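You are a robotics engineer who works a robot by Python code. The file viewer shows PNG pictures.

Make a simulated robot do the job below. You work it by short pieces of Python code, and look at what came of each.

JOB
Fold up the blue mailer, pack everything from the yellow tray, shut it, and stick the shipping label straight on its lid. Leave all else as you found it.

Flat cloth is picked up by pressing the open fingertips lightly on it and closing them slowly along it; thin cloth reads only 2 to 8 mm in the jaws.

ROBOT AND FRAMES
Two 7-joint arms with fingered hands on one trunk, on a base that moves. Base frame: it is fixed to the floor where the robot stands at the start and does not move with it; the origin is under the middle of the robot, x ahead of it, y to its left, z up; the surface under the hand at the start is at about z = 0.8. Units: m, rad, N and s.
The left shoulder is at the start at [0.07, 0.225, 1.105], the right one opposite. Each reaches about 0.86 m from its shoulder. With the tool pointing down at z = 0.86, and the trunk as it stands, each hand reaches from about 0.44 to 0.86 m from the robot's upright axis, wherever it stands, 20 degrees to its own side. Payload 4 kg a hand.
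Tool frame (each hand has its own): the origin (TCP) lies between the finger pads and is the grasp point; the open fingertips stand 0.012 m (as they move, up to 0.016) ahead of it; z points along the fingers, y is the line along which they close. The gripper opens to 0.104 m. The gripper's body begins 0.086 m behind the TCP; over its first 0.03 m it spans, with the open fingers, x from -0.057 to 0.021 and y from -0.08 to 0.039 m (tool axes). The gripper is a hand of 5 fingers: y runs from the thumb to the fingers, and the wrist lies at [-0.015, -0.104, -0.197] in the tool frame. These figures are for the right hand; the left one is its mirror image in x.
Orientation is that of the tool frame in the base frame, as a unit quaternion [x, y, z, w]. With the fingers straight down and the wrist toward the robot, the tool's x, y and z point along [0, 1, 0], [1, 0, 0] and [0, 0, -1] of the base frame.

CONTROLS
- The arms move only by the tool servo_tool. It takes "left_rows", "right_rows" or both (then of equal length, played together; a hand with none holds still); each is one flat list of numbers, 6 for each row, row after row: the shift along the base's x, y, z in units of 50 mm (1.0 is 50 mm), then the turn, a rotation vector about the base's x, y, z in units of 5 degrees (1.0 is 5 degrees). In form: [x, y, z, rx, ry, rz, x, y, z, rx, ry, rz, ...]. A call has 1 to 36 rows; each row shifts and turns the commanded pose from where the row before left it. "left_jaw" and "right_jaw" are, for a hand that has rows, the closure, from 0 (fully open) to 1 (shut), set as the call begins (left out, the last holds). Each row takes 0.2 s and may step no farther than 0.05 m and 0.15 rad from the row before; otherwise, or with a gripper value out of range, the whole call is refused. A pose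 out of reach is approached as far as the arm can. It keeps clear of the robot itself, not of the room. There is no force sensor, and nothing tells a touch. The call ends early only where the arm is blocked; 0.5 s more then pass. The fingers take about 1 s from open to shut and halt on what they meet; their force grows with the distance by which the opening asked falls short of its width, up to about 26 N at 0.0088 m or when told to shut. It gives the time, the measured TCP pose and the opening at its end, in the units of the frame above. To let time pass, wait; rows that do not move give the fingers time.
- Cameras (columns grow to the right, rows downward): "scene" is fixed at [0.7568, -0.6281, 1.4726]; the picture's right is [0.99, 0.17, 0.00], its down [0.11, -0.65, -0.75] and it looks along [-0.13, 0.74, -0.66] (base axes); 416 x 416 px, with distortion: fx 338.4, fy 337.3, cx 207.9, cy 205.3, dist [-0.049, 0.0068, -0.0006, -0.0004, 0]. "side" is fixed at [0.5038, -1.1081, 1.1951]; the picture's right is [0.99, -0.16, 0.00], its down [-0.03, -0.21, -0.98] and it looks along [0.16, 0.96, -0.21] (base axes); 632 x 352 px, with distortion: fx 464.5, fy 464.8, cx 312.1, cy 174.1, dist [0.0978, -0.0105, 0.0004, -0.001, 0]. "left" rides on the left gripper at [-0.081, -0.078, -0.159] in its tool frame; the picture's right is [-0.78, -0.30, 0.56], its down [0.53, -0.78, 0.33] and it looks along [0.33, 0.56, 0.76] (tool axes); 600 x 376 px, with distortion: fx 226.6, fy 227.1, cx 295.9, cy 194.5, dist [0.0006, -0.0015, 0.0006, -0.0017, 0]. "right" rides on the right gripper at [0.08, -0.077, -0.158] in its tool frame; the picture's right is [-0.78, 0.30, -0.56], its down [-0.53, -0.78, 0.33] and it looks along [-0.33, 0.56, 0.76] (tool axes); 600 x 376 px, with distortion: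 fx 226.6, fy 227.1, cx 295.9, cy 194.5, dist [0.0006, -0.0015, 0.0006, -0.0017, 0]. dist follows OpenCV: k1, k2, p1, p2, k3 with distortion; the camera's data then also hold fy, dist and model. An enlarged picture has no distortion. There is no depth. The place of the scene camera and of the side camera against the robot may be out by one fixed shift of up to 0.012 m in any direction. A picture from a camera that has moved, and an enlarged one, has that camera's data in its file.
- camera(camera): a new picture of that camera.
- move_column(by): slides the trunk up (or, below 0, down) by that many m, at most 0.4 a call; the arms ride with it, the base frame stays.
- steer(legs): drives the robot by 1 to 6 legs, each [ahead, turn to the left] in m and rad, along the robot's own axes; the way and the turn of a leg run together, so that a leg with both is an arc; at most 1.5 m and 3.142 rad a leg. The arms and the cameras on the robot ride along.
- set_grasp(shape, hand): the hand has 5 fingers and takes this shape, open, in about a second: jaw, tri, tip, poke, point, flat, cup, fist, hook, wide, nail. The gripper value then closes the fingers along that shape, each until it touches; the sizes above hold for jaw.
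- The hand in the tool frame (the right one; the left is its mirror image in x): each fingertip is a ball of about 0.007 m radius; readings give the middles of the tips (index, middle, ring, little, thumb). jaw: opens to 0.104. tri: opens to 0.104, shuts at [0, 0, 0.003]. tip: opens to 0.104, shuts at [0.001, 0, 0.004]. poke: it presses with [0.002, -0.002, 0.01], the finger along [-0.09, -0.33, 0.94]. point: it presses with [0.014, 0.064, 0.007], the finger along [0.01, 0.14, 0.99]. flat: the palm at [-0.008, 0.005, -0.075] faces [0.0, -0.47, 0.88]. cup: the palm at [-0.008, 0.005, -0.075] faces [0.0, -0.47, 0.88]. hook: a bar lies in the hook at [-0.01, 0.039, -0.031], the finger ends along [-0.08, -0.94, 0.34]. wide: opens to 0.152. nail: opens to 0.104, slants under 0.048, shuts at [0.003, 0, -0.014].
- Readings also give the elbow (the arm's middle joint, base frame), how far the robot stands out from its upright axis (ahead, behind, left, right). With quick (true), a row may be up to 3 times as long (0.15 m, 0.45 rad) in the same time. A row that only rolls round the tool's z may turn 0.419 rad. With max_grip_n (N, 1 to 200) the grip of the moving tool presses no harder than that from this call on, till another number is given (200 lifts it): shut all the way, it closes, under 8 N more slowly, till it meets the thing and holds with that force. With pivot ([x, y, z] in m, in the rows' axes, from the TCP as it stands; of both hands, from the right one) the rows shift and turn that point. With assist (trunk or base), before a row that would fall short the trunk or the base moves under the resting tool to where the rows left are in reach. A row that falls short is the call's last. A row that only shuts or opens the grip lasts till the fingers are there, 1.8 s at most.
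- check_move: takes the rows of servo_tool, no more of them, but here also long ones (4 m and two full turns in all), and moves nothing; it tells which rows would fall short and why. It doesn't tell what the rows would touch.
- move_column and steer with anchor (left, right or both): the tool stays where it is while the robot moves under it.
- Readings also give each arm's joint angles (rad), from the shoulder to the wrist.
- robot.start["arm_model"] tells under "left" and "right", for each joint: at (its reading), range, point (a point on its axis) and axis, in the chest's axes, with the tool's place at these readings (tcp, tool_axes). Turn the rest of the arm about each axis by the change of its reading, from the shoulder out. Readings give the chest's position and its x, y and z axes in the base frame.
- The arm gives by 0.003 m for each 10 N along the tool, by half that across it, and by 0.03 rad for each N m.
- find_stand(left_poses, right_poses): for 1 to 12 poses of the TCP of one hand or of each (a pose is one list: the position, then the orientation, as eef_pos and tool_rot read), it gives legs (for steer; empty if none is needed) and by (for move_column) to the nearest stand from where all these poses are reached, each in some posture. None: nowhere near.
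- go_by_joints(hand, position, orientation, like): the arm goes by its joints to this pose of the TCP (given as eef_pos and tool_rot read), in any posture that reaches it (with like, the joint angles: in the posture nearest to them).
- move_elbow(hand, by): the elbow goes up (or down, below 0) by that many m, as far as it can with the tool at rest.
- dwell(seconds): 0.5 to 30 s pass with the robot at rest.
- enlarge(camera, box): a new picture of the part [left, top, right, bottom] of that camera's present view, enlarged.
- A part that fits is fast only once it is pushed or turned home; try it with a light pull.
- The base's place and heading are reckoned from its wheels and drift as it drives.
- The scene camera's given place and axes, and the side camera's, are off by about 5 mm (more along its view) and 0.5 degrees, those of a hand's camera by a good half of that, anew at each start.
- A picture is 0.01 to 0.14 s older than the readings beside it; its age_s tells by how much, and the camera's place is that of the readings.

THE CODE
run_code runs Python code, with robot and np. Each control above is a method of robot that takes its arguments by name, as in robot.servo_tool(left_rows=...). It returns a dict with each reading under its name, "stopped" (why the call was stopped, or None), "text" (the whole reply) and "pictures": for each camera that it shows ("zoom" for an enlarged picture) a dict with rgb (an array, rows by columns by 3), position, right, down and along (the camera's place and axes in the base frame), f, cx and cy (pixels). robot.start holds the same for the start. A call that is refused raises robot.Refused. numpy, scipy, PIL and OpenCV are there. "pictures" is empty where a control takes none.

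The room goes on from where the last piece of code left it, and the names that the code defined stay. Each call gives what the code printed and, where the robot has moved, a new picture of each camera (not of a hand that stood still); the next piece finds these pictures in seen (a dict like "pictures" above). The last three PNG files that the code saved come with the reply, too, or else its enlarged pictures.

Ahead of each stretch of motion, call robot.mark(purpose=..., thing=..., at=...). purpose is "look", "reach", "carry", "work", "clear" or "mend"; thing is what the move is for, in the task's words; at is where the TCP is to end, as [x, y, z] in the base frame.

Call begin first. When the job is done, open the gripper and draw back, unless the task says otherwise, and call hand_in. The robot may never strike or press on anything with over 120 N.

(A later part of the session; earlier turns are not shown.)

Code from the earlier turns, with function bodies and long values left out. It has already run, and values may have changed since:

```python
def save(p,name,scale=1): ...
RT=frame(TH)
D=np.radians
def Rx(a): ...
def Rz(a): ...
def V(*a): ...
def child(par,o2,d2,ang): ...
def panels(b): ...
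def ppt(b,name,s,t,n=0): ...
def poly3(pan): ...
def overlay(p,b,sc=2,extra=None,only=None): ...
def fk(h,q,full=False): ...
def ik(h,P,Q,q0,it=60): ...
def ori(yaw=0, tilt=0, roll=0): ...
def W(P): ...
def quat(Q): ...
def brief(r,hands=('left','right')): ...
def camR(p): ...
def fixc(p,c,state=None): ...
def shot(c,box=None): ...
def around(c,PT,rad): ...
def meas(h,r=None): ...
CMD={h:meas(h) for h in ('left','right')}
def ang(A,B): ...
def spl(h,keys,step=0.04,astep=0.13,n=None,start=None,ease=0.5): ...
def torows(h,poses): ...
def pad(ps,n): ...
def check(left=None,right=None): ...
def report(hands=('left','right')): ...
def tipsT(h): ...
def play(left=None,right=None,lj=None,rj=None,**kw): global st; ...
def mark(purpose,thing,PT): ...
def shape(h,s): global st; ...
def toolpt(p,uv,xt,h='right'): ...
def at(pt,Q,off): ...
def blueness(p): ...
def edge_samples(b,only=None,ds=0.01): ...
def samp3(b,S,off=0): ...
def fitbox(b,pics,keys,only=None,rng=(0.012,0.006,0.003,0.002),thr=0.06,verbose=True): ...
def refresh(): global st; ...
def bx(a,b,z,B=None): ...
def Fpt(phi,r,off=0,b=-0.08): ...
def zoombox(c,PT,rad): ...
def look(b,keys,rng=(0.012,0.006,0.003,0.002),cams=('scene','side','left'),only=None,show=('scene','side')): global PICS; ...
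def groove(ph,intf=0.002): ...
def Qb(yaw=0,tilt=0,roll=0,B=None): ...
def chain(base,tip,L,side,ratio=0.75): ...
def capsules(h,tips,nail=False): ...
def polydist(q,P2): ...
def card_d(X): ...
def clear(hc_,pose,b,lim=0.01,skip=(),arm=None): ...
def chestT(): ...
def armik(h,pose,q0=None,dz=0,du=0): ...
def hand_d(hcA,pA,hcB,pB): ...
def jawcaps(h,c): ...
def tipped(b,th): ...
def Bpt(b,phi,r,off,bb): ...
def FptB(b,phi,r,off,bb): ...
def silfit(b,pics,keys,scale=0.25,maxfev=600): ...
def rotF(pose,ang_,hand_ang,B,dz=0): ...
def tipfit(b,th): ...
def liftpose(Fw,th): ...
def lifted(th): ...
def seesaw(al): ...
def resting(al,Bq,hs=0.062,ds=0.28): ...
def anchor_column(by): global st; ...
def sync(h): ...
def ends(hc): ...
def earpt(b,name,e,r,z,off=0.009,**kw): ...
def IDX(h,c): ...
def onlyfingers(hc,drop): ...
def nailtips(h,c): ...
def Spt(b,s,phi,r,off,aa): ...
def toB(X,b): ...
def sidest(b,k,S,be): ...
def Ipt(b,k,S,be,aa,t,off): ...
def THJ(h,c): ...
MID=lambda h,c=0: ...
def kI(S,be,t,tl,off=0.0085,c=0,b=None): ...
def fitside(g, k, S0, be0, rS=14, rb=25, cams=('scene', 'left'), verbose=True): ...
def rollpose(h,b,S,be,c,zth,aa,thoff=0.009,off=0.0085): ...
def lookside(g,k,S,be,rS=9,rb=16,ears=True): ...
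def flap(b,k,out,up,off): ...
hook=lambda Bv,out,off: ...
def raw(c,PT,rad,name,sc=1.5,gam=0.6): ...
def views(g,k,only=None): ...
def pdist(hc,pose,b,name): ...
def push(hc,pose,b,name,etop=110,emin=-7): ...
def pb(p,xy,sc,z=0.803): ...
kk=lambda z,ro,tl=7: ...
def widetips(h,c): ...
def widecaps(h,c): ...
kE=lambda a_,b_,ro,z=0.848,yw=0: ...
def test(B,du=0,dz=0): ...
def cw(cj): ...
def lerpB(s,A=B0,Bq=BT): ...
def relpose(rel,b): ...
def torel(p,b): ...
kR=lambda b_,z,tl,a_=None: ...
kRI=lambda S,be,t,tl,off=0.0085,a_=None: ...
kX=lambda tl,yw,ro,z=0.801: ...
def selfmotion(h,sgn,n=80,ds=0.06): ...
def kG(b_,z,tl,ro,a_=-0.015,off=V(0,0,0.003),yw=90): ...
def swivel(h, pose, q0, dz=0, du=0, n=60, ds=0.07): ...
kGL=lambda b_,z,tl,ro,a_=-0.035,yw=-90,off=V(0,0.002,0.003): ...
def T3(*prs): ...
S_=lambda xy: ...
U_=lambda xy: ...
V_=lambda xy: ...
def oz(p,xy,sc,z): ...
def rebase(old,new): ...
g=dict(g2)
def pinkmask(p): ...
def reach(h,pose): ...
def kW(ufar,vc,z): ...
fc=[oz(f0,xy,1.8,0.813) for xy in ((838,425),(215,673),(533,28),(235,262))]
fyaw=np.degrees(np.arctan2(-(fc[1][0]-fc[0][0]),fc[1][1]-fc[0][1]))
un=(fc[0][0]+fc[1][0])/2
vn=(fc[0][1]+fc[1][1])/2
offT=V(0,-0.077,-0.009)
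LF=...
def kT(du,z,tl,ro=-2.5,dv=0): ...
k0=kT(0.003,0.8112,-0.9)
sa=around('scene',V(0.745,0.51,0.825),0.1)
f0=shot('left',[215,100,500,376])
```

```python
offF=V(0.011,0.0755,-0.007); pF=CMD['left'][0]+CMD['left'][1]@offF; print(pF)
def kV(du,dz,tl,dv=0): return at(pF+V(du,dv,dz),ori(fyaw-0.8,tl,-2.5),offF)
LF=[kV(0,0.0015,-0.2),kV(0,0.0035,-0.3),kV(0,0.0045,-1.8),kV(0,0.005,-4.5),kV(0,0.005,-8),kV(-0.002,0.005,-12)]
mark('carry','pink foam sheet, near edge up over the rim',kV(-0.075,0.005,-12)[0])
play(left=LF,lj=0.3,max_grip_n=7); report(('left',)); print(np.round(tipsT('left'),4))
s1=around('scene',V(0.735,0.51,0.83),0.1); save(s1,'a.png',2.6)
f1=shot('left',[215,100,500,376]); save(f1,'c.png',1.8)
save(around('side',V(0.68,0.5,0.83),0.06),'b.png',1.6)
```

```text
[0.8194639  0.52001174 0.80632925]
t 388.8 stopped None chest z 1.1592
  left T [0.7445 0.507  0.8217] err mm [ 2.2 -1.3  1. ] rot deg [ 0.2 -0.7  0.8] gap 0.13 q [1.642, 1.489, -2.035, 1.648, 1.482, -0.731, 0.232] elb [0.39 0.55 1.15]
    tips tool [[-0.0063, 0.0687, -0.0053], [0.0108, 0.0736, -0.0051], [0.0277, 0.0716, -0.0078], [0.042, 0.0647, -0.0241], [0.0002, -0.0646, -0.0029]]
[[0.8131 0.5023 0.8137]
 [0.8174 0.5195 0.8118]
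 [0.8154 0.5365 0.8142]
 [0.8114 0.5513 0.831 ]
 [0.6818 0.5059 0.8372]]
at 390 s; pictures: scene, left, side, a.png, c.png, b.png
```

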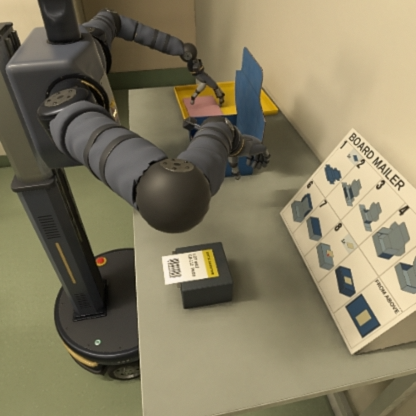

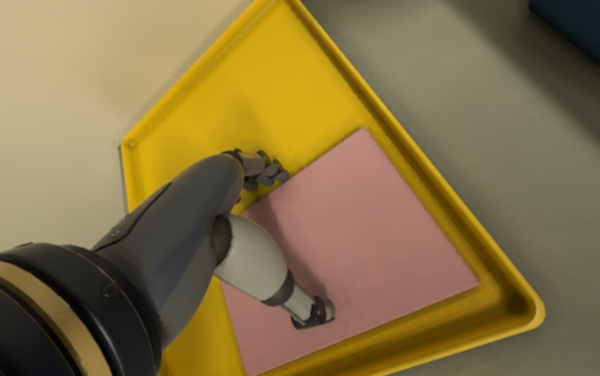

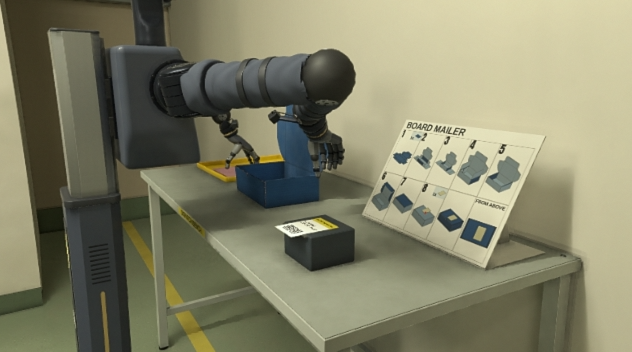

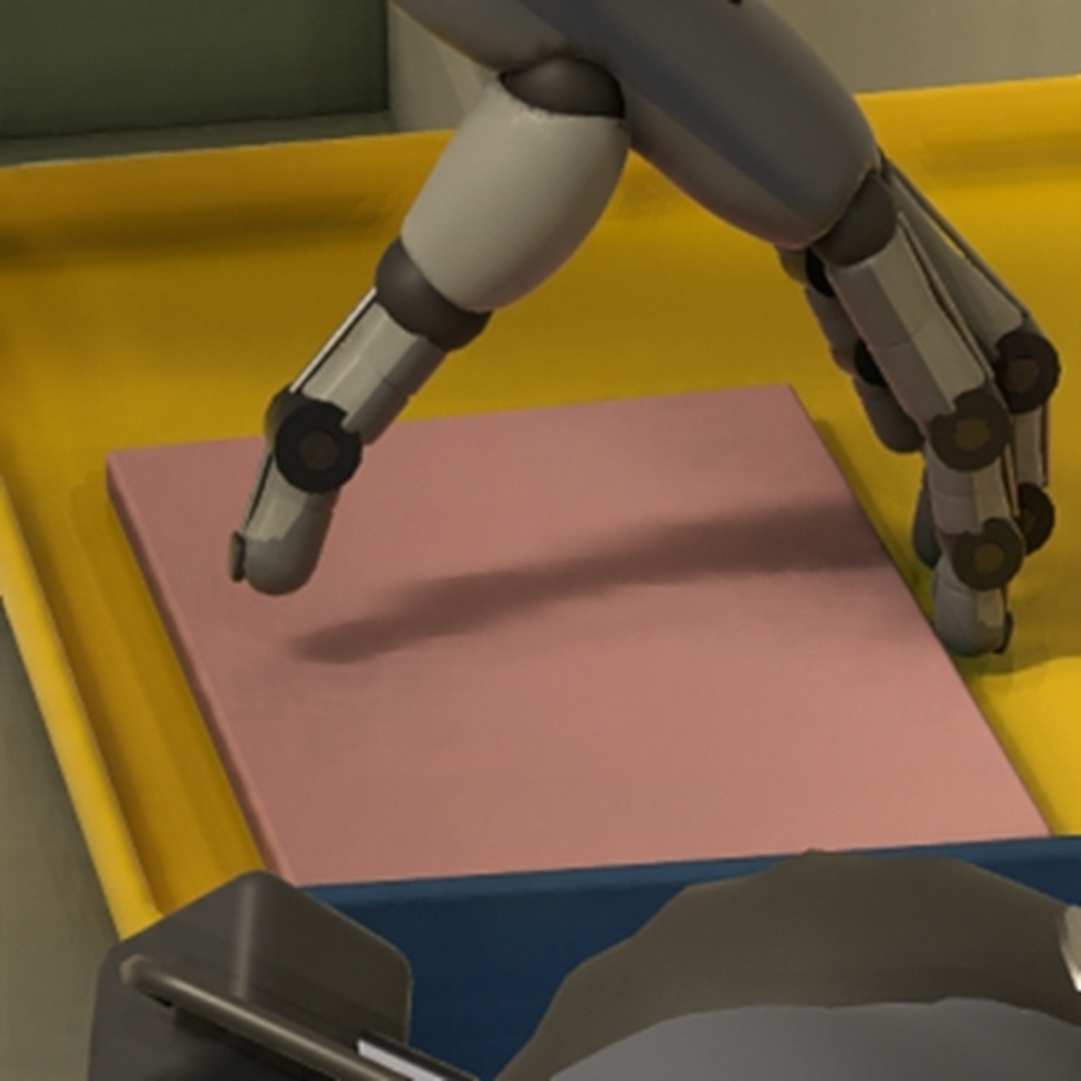

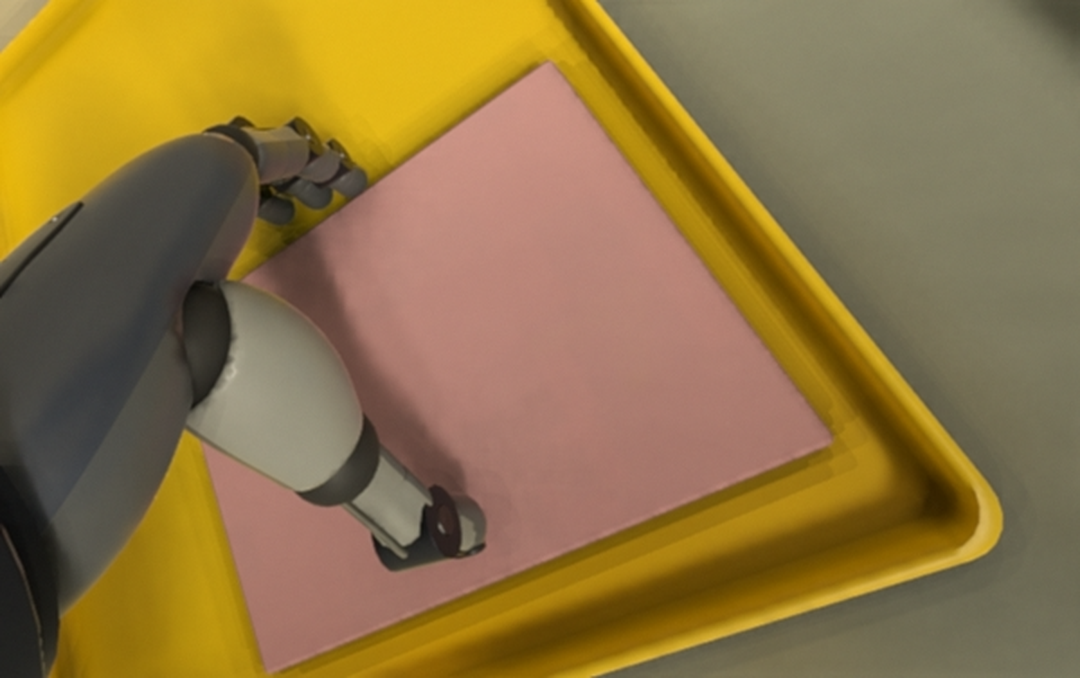

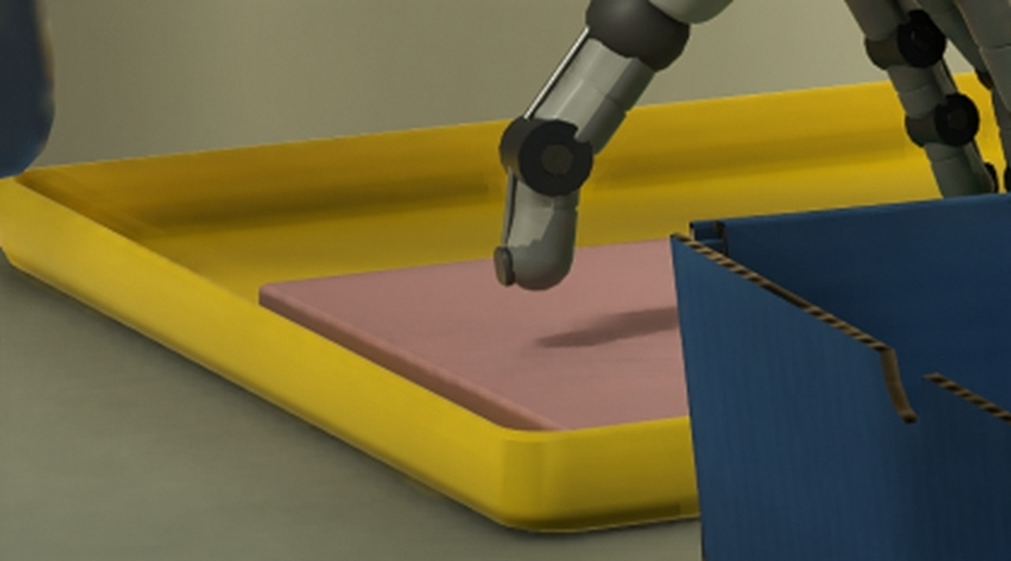

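```python
f1=shot('left',[215,100,560,376]); save(f1,'a.png',2)
f1b=shot('left',[400,200,570,376]); save(f1b,'b.png',1.8)
r=robot.check_move(left_rows=[0,0,0,0,0,0]); print(r['text'][:600])
print(robot.start['arm_model']['left']['range'])
```

```text
every row is in reach
left fingertips at the last pose, as now bent (base frame): [[0.566, 0.756, 0.808], [0.566, 0.774, 0.806], [0.567, 0.792, 0.813], [0.552, 0.803, 0.827], [0.462, 0.719, 0.831]]
[[-1.15192, 2.96706], [-0.40143, 2.56563], [-2.56563, 2.56563], [0.03491, 2.51327], [-2.86234, 2.86234], [-2.00713, 2.00713], [-3.00197, 3.00197]]
at 393 s; pictures: scene, left, side, a.png, b.png
```

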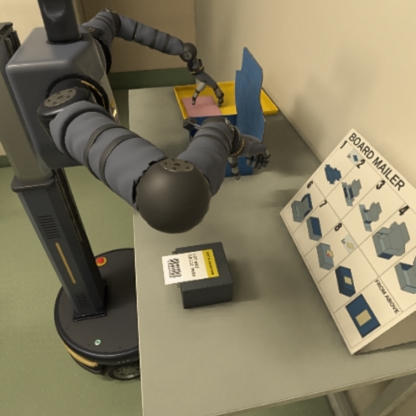

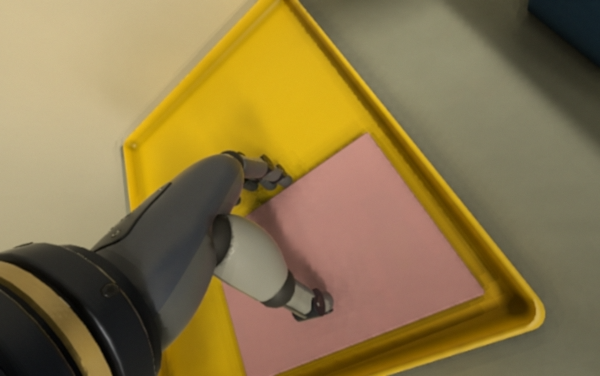

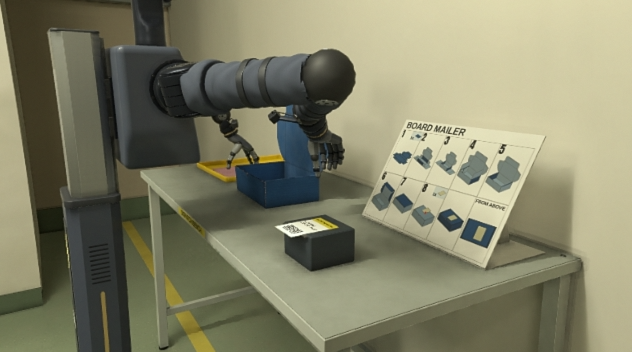

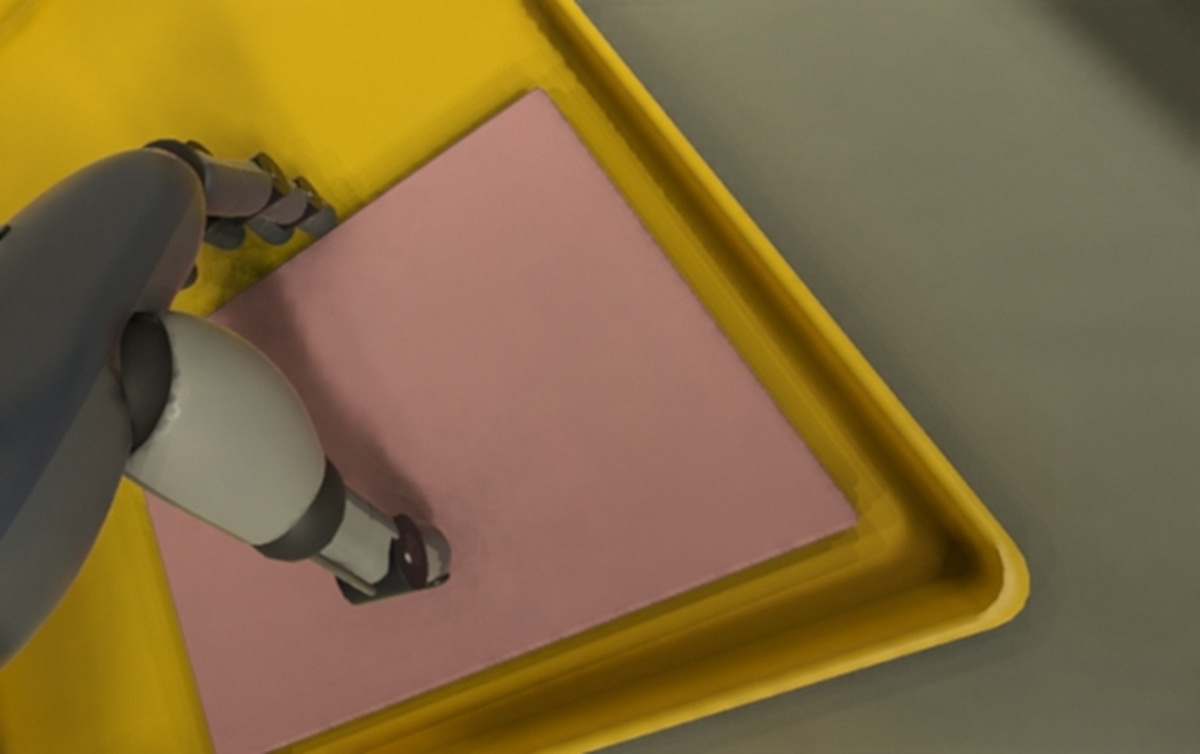

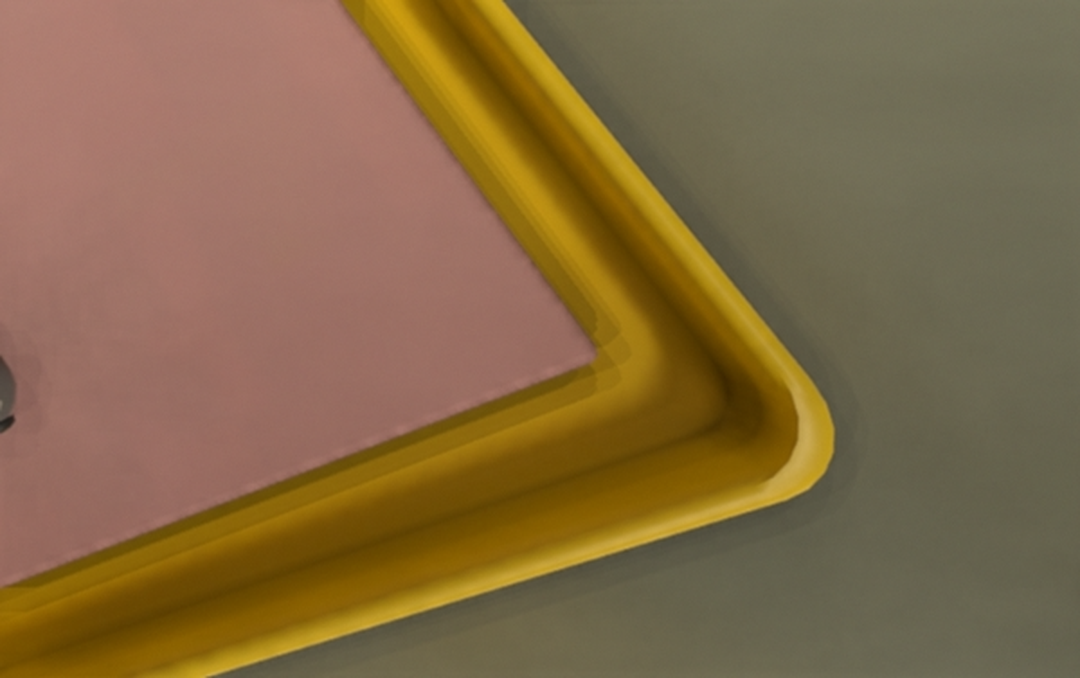

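```python
fc=[oz(f1,xy,2,0.813) for xy in ((857,520),(539,88),(212,315),(215,750),(150,500),(285,745))]; print(fc)
print('floor/wall corner',oz(f1b,(724,408),1.8,0.803))
for z in (0.820,0.823,0.826):
    print(z,'right rim outer',oz(f1b,(503,0),1.8,z),oz(f1b,(790,352),1.8,z),'inner',oz(f1b,(482,0),1.8,z),oz(f1b,(765,355),1.8,z),'near outer',oz(f1b,(215,676),1.8,z),oz(f1b,(760,508),1.8,z),'inner',oz(f1b,(175,668),1.8,z),oz(f1b,(755,486),1.8,z))
print('right foot',oz(f1b,(430,0),1.8,0.803),oz(f1b,(690,350),1.8,0.803),'near foot',oz(f1b,(20,660),1.8,0.803),oz(f1b,(650,450),1.8,0.803))
print(f1['position']@RT)
# rim height: same outer edge seen from the scene camera
for z in (0.820,0.823,0.826): print(z,oz(s1,(0,597),2.6,z),oz(s1,(128,935),2.6,z))
```

```text
[array([0.6614, 0.4113, 0.813 ]), array([0.7986, 0.4158, 0.813 ]), array([0.7936, 0.5579, 0.813 ]), array([0.6597, 0.6083, 0.813 ]), array([0.7418, 0.6096, 0.813 ]), array([0.655, 0.581, 0.813])]
floor/wall corner [0.6459 0.399  0.803 ]
0.82 right rim outer [0.7146 0.392  0.82  ] [0.6545 0.3906 0.82  ] inner [0.7161 0.3945 0.82  ] [0.6551 0.3933 0.82  ] near outer [0.6361 0.4896 0.82  ] [0.6382 0.4056 0.82  ] inner [0.6386 0.4956 0.82  ] [0.6407 0.4045 0.82  ]
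0.823 right rim outer [0.7144 0.3926 0.823 ] [0.6552 0.3912 0.823 ] inner [0.7158 0.3951 0.823 ] [0.6558 0.394  0.823 ] near outer [0.6371 0.4886 0.823 ] [0.6392 0.4061 0.823 ] inner [0.6396 0.4945 0.823 ] [0.6417 0.4049 0.823 ]
0.826 right rim outer [0.7141 0.3933 0.826 ] [0.656  0.3919 0.826 ] inner [0.7155 0.3958 0.826 ] [0.6565 0.3946 0.826 ] near outer [0.6382 0.4876 0.826 ] [0.6402 0.4065 0.826 ] inner [0.6406 0.4935 0.826 ] [0.6427 0.4054 0.826 ]
right foot [0.7219 0.3982 0.803 ] [0.6547 0.398  0.803 ] near foot [0.6409 0.5319 0.803 ] [0.6435 0.4114 0.803 ]
[0.69912794 0.43127354 0.99838866]
0.82 [0.632  0.5332 0.82  ] [0.6371 0.3964 0.82  ]
0.823 [0.6313 0.5268 0.823 ] [0.6365 0.3907 0.823 ]
0.826 [0.6307 0.5205 0.826 ] [0.6358 0.385  0.826 ]
at 393 s; pictures: none, as the robot has not moved
```

```python
offJ=V(0,-0.059,0.002); cJ=0.33
def Rxd(a): return Rx(D(a))
O_=V(0.6612,0.3958,0.803)
def kL(gam,psi,itf,p=0.066,dz=0,hy=None):
    R_=Rz(D(gam+1.3))@Rxd(psi)
    pt_=O_+R_@V(p,0.197+0.0066-itf,0.0086-0.0077*D(psi)*0.9)+V(0,0,dz)
    return at(pt_,ori(-50+gam if hy is None else hy,12,8),offJ)
P0,Q0=CMD['left']
LF=spl('left',[(P0+V(0.004,0.003,0.025),ori(-3,-8,0)),(V(0.75,0.545,0.858),ori(-25,3,4)),kL(0,0,-0.026,dz=0.025),kL(0,0,-0.022,dz=0.004)],step=0.035,astep=0.14,ease=0.3)
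LF+=[kL(0,0,-0.017),kL(0,0,-0.008),kL(0,0,-0.001),kL(0,0,0.0035)]
LG=[kL(0,1,0.004),kL(0,3,0.004),kL(0,6,0.004),kL(0.5,10,0.004),kL(1.5,14,0.004),kL(3.5,18,0.0045),kL(7,21,0.005),kL(11,22.5,0.0055),kL(15,22.5,0.006),kL(18.5,22,0.0065),kL(20.5,20.5,0.007)]
q=None
for p in LF+LG:
    q,e,arm=armik('left',p,q); T_=p[0]+widetips('left',cJ)@p[1].T
    print(np.round(T_[4],4),'fingers z',np.round(T_[:3,2].min(),3),clear(widecaps('left',cJ),p,g,0.02,arm=arm,skip=('tray','table')),np.round(q,1))
check(left=LF+LG)
```

```text
[0.6879 0.5148 0.852 ] fingers z 0.834 [] [ 1.2  1.5 -1.5  1.7  1.5 -0.8  0.1]
[0.6897 0.528  0.8548] fingers z 0.843 [] [ 1.   1.6 -1.3  1.7  1.6 -0.7 -0.1]
[0.6919 0.545  0.8554] fingers z 0.851 [] [ 0.9  1.6 -1.2  1.6  1.8 -0.6 -0.4]
[0.6951 0.5631 0.854 ] fingers z 0.856 [] [ 0.8  1.6 -1.2  1.6  2.  -0.6 -0.7]
[0.7001 0.5807 0.8512] fingers z 0.859 [] [ 0.8  1.6 -1.2  1.5  2.2 -0.6 -1. ]
[0.7069 0.5997 0.8477] fingers z 0.861 [] [ 0.7  1.6 -1.   1.4  2.4 -0.8 -1.3]
[0.7142 0.616  0.8432] fingers z 0.861 [] [ 0.3  1.5 -0.6  1.2  2.4 -0.9 -1.5]
[0.7208 0.6258 0.8379] fingers z 0.859 [] [ 0.2  1.2  0.1  1.1  1.9 -1.3 -1.5]
[0.7221 0.6228 0.8156] fingers z 0.838 [] [ 0.2  1.   0.2  1.1  1.8 -1.4 -1.5]
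[0.7222 0.6178 0.8116] fingers z 0.834 [] [ 0.2  1.   0.2  1.1  1.8 -1.4 -1.5]
[0.7224 0.6088 0.8116] fingers z 0.834 [] [ 0.1  1.   0.2  1.1  1.7 -1.4 -1.5]
[0.7226 0.6018 0.8116] fingers z 0.834 [] [ 0.1  1.   0.2  1.2  1.7 -1.3 -1.5]
[0.7227 0.5973 0.8116] fingers z 0.834 [] [ 0.1  1.   0.2  1.2  1.7 -1.3 -1.5]
[0.7227 0.5966 0.815 ] fingers z 0.837 [] [ 0.1  1.   0.2  1.2  1.7 -1.3 -1.5]
[0.7227 0.5961 0.8217] fingers z 0.844 [] [ 0.1  1.   0.2  1.2  1.7 -1.3 -1.4]
[0.7228 0.5949 0.8317] fingers z 0.854 [] [ 0.1  1.   0.2  1.2  1.8 -1.3 -1.4]
[0.7211 0.593  0.8449] fingers z 0.867 [] [ 0.1  1.1  0.3  1.3  1.8 -1.3 -1.4]
[0.7178 0.5907 0.858 ] fingers z 0.88 [] [ 0.   1.1  0.3  1.3  1.8 -1.3 -1.3]
[0.7113 0.588  0.8706] fingers z 0.893 [] [-0.   1.1  0.4  1.4  1.8 -1.3 -1.3]
[0.7001 0.5866 0.8798] fingers z 0.902 [] [-0.1  1.1  0.5  1.4  1.7 -1.3 -1.2]
[0.6872 0.5864 0.8842] fingers z 0.906 [] [-0.2  1.   0.6  1.5  1.7 -1.3 -1.1]
[0.674  0.5873 0.884 ] fingers z 0.906 [] [-0.2  1.   0.6  1.6  1.6 -1.3 -1. ]
[0.6622 0.588  0.8823] fingers z 0.905 [] [-0.3  0.9  0.7  1.6  1.6 -1.3 -1. ]
[0.655  0.5893 0.8776] fingers z 0.9 [] [-0.3  0.9  0.7  1.6  1.5 -1.3 -1. ]
check(24 rows): every row is in reach
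at 395 s; pictures: scene, side
```

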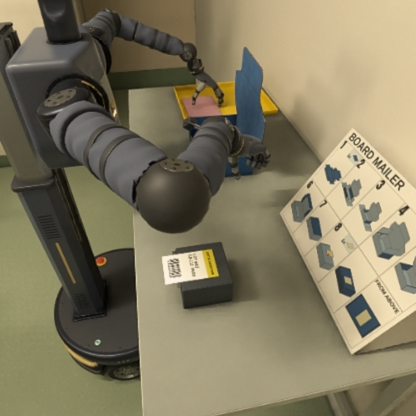

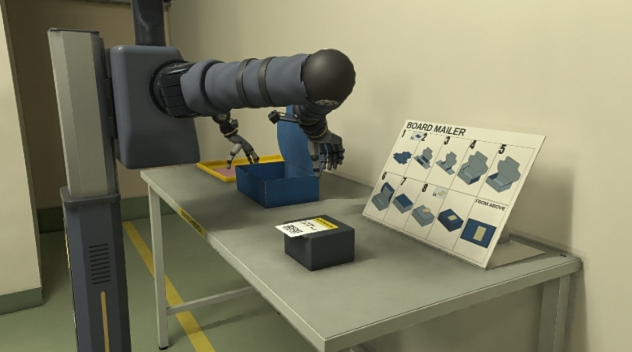

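```python
mark('mend','pink foam sheet, braced against the tray rim',LF[-1][0])
play(left=LF,lj=cJ,max_grip_n=26); report(('left',)); print(np.round(tipsT('left'),4))
f2=shot('left'); save(f2,'a.png',2)
s2=around('scene',V(0.72,0.56,0.82),0.1); save(s2,'b.png',2.4)
d2=around('side',V(0.70,0.58,0.825),0.06); save(d2,'c.png',1.6)
```

```text
t 398.0 stopped None chest z 1.1587
  left T [0.7582 0.5521 0.826 ] err mm [ 0.2 -0.1  0.3] rot deg [-0.3  0.1  0.5] gap 0.0973 q [1.396, 1.457, -1.927, 1.194, 2.801, -0.88, -1.861] elb [0.4  0.55 1.14]
    tips tool [[-0.0056, 0.0581, 0.003], [0.0111, 0.0584, 0.0039], [0.0267, 0.0586, 0.0005], [0.0425, 0.057, -0.019], [0.001, -0.0599, 0.001]]
[[0.7903 0.504  0.8345]
 [0.8033 0.5144 0.836 ]
 [0.8144 0.5246 0.8414]
 [0.8206 0.5374 0.8621]
 [0.7225 0.5982 0.8126]]
at 398 s; pictures: scene, left, side, a.png, b.png, c.png
```

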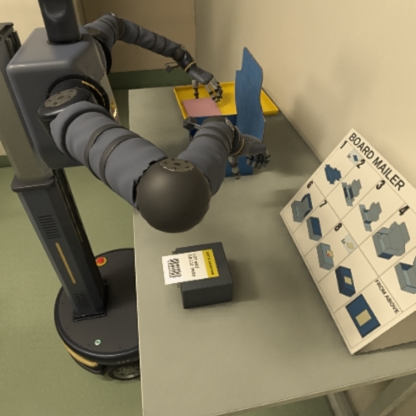

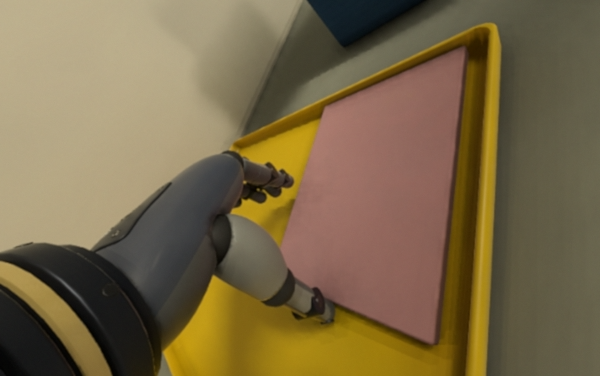

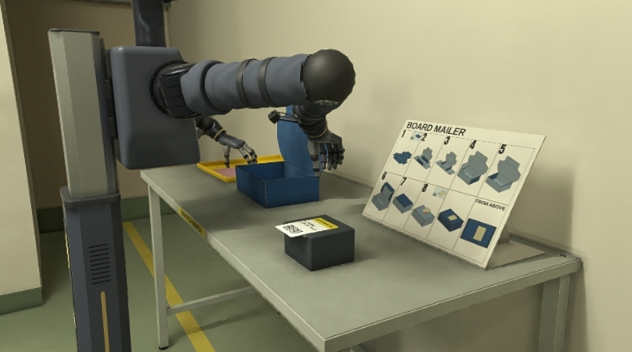

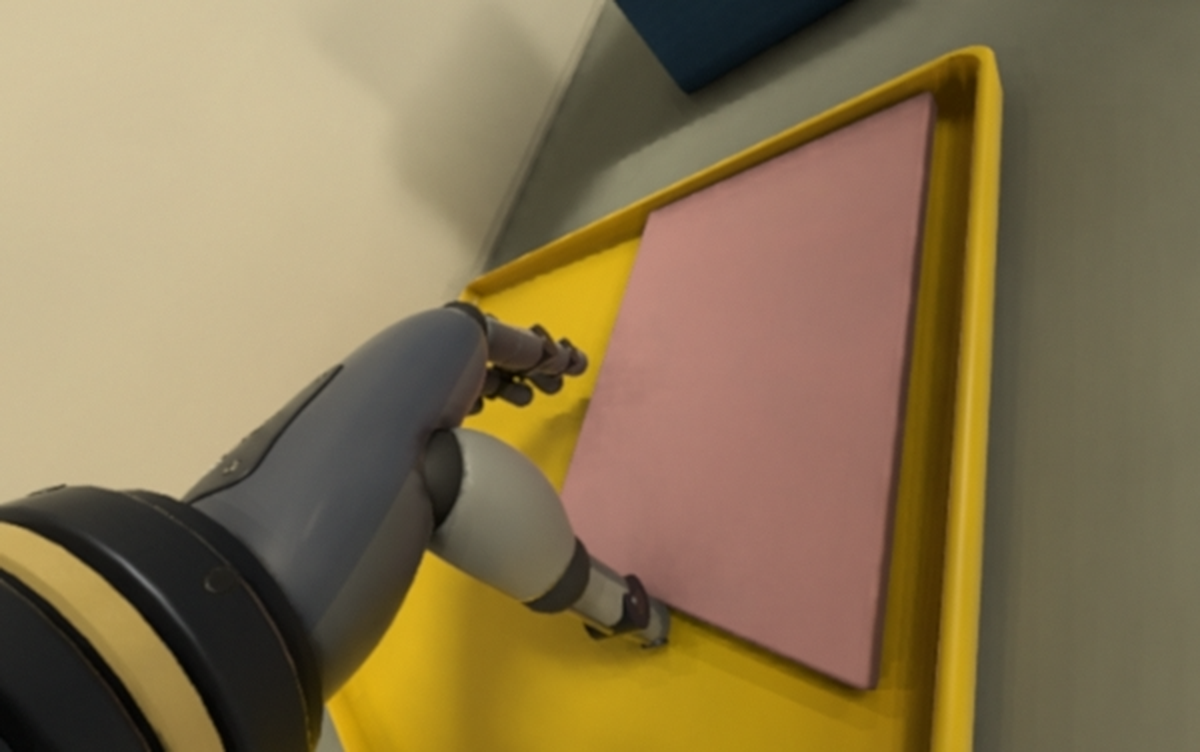

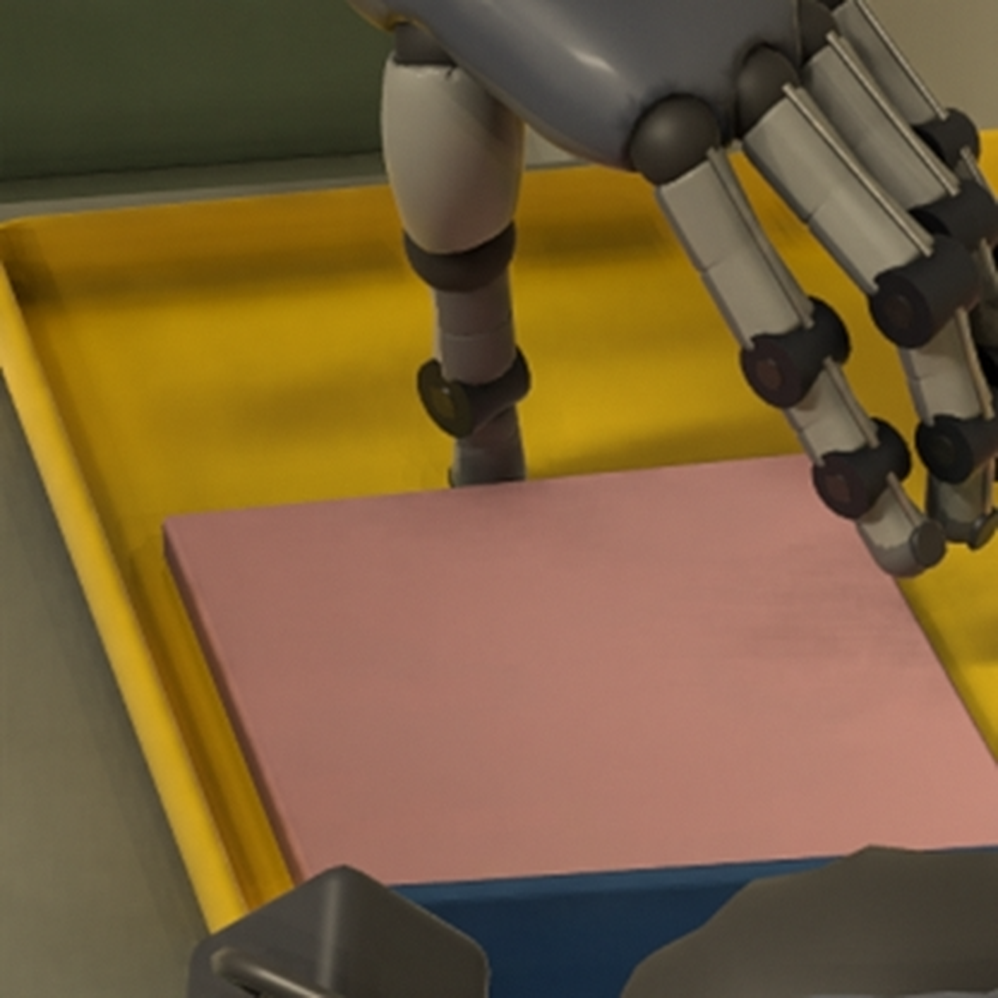

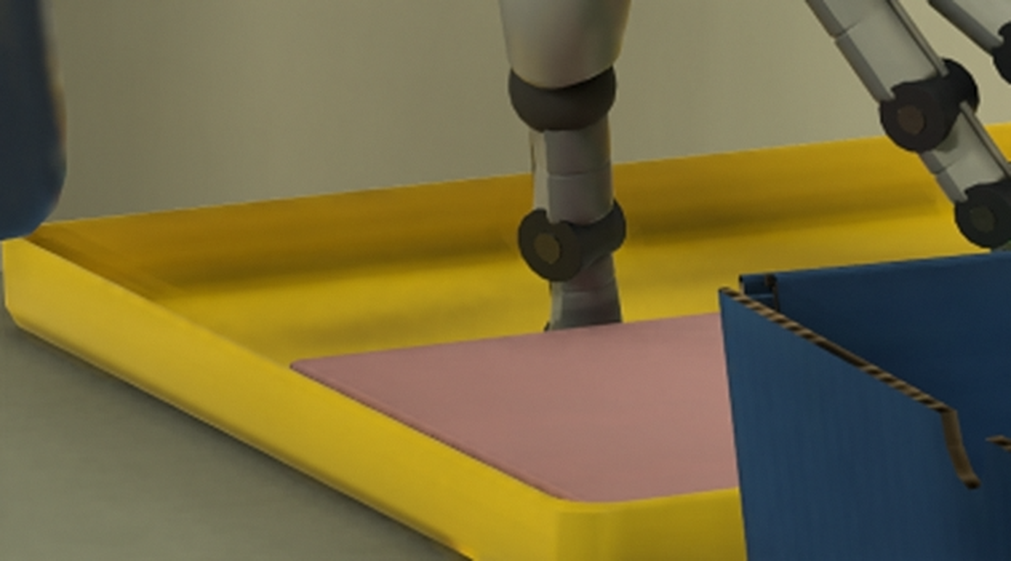

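```python
z1=shot('left',[420,10,520,80]); z2=shot('left',[280,270,380,345]); save(z1,'a.png',1.6); save(z2,'b.png',1.6)
for xy in ((931,93),(650,212),(868,682),(668,602)): print('foam',oz(f2,xy,2,0.813))
print('foam nl scene',oz(s2,(165,521),2.4,0.813),T3((f2,(868,682),2),(s2,(165,521),2.4)))
for xy in ((955,50),(700,170),(485,276)): print('right rim outer',oz(f2,xy,2,0.821))
for xy in ((985,150),(960,740)): print('near rim',oz(f2,xy,2,0.821))
print('scene near rim',oz(s2,(0,350),2.4,0.821),oz(s2,(218,935),2.4,0.821), 'side thumb',oz(d2,(585,322),1.6,0.813))
```

```text
foam [0.6591 0.3907 0.813 ]
foam [0.7994 0.3924 0.813 ]
foam [0.6528 0.5873 0.813 ]
foam [0.7151 0.5902 0.813 ]
foam nl scene [0.6529 0.5851 0.813 ] (array([0.6531, 0.5874, 0.8119]), array([0., 0.]))
right rim outer [0.651  0.3845 0.821 ]
right rim outer [0.7588 0.3865 0.821 ]
right rim outer [0.9999 0.3973 0.821 ]
near rim [0.6397 0.4353 0.821 ]
near rim [0.6334 0.5893 0.821 ]
scene near rim [0.6279 0.6557 0.821 ] [0.6371 0.3925 0.821 ] side thumb [0.7216 0.5988 0.813 ]
at 398 s; pictures: a.png, b.png
```

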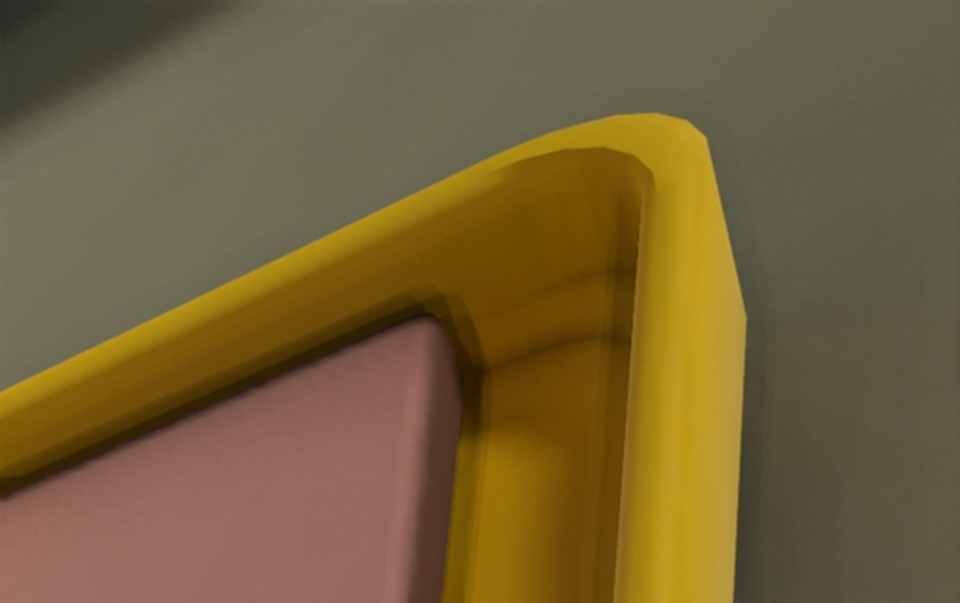

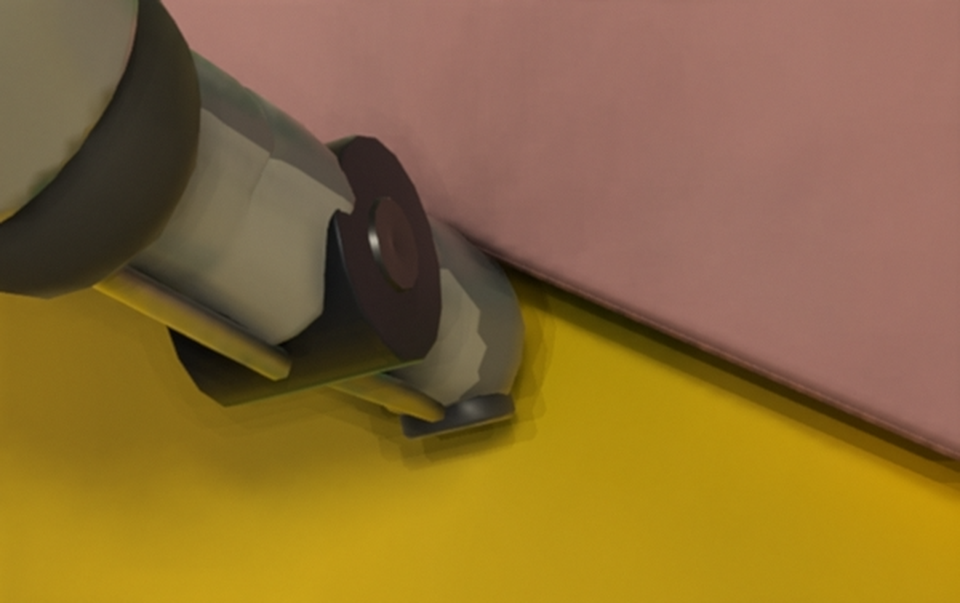

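```python
mark('mend','pink foam sheet, one corner up onto the tray rim',LG[-1][0])
play(left=LG[:7]); report(('left',)); print(np.round(tipsT('left'),4))
f3=shot('left'); save(f3,'a.png',2)
d3=around('side',V(0.70,0.56,0.85),0.075); save(d3,'c.png',1.8)
```

```text
t 400.1 stopped None chest z 1.1587
  left T [0.7414 0.5453 0.8931] err mm [ 0.8 -0.8 -0.8] rot deg [-0.1  0.2  0.5] gap 0.1065 q [1.51, 1.646, -1.808, 1.457, 2.48, -0.819, -1.473] elb [0.34 0.56 1.15]
    tips tool [[-0.0056, 0.0581, 0.003], [0.0111, 0.0584, 0.0039], [0.0267, 0.0586, 0.0005], [0.0425, 0.057, -0.019], [-0.0007, -0.0556, 0.0023]]
[[0.7791 0.5015 0.9014]
 [0.7907 0.5134 0.9028]
 [0.8005 0.5248 0.9082]
 [0.8053 0.5383 0.929 ]
 [0.7024 0.5827 0.8794]]
at 400 s; pictures: scene, left, side, a.png, c.png
```

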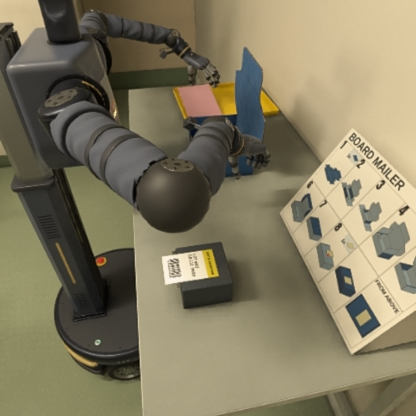

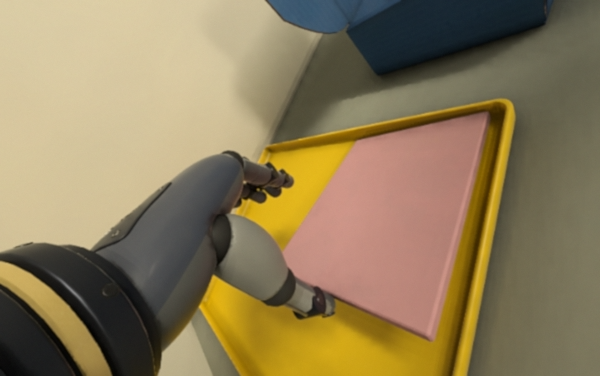

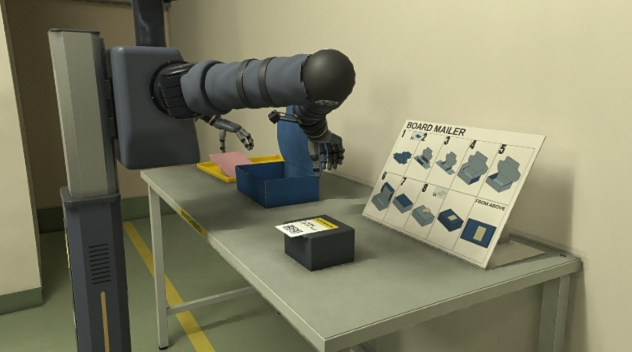

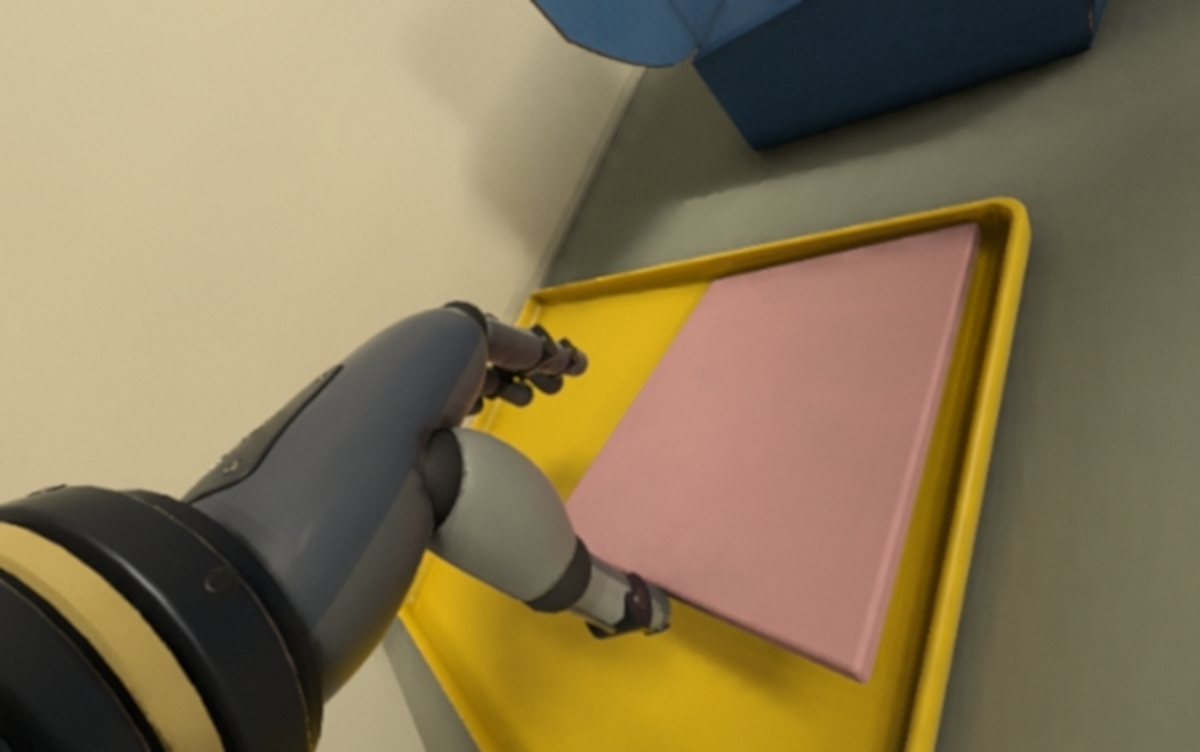

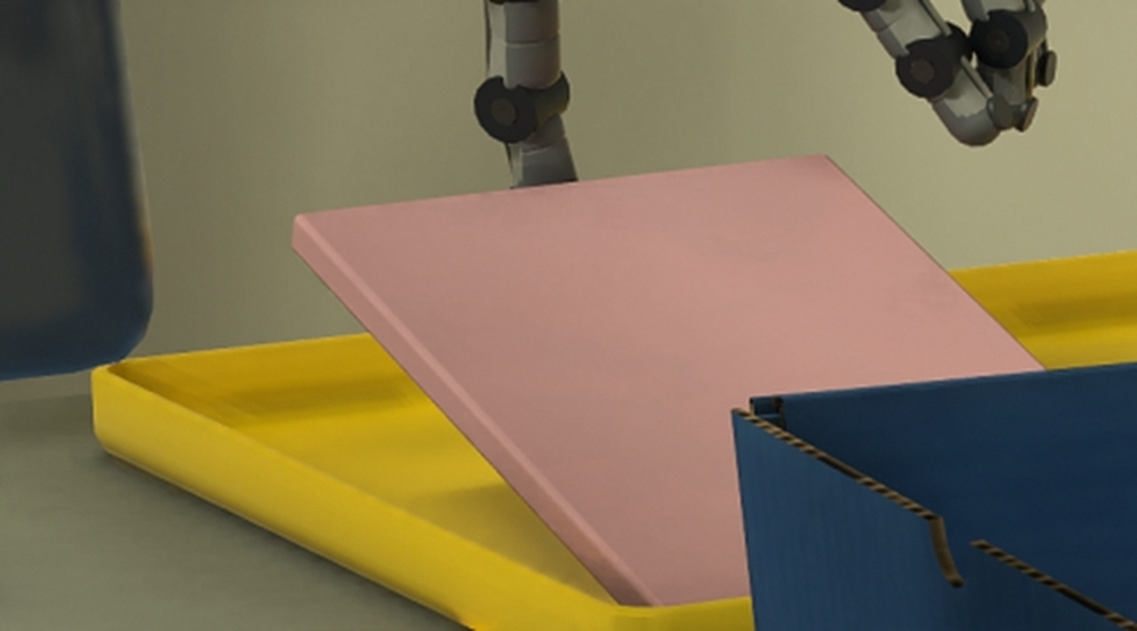

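```python
print('nr',oz(f3,(976,224),2,0.8125),'fr',oz(f3,(710,281),2,0.8125))
print('nl',T3((f3,(860,676),2),(d3,(298,215),1.8)))
for xy in ((985,200),(760,244),(535,290)): print('right rim outer',oz(f3,xy,2,0.821))
for xy in ((1012,260),(970,480),(920,740)): print('near rim top',oz(f3,xy,2,0.821))
```

```text
nr [0.661  0.3802 0.8125] fr [0.8025 0.3964 0.8125]
nl (array([0.6361, 0.5665, 0.8804]), array([0., 0.]))
right rim outer [0.6575 0.3749 0.821 ]
right rim outer [0.7655 0.3789 0.821 ]
right rim outer [1.0371 0.3913 0.821 ]
near rim top [0.6432 0.4069 0.821 ]
near rim top [0.6385 0.4976 0.821 ]
near rim top [0.634  0.5827 0.821 ]
at 400 s; pictures: none, as the robot has not moved
```

```python
Pv=V(0.661,0.3802,0.8125); T0=CMD['left'][0]+CMD['left'][1]@offJ
R0=Rz(D(7.5))@Rxd(20.2); loc=R0.T@(T0-Pv); print(loc)
def kM(gam,psi,out): return at(Pv+Rz(D(gam))@Rxd(psi)@(loc+V(0,out,0)),ori(-43+(gam-7.5),12,8),offJ)
LG=[kM(10,21.5,-0.0004),kM(13.5,22.5,-0.001),kM(17,23,-0.0015),kM(20,22.7,-0.002),kM(21.3,21.3,-0.002),kM(21.3,19,0.0),kM(21.3,16,0.003),kM(21.3,12.5,0.006),kM(21.3,10.5,0.011)]
print([np.round(p[0]+p[1]@offJ,3).tolist() for p in LG])
if check(left=LG):
    play(left=LG); report(('left',))
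    f4=shot('left'); save(f4,'a.png',2)
    s4=around('scene',V(0.69,0.52,0.82),0.13); save(s4,'b.png',2.4)
    d4=around('side',V(0.66,0.54,0.83),0.075); save(d4,'c.png',1.8)
```

```text
[ 0.06566967  0.2105545  -0.00572694]
[[0.691, 0.586, 0.884], [0.679, 0.586, 0.887], [0.667, 0.586, 0.889], [0.656, 0.586, 0.888], [0.651, 0.587, 0.883], [0.649, 0.591, 0.876], [0.647, 0.597, 0.866], [0.645, 0.602, 0.854], [0.643, 0.608, 0.847]]
check(9 rows): every row is in reach
t 402.3 stopped None chest z 1.1587
  left T [0.6926 0.5774 0.8613] err mm [ 0.9 -0.9 -0. ] rot deg [-0.2 -0.1  0.4] gap 0.1042 q [1.513, 1.805, -1.92, 1.571, 2.492, -0.606, -1.428] elb [0.29 0.55 1.16]
    tips tool [[-0.0056, 0.0581, 0.003], [0.0111, 0.0584, 0.0039], [0.0267, 0.0586, 0.0005], [0.0425, 0.057, -0.019], [-0.0012, -0.0592, 0.0024]]
at 402 s; pictures: scene, left, side, a.png, b.png, c.png
```

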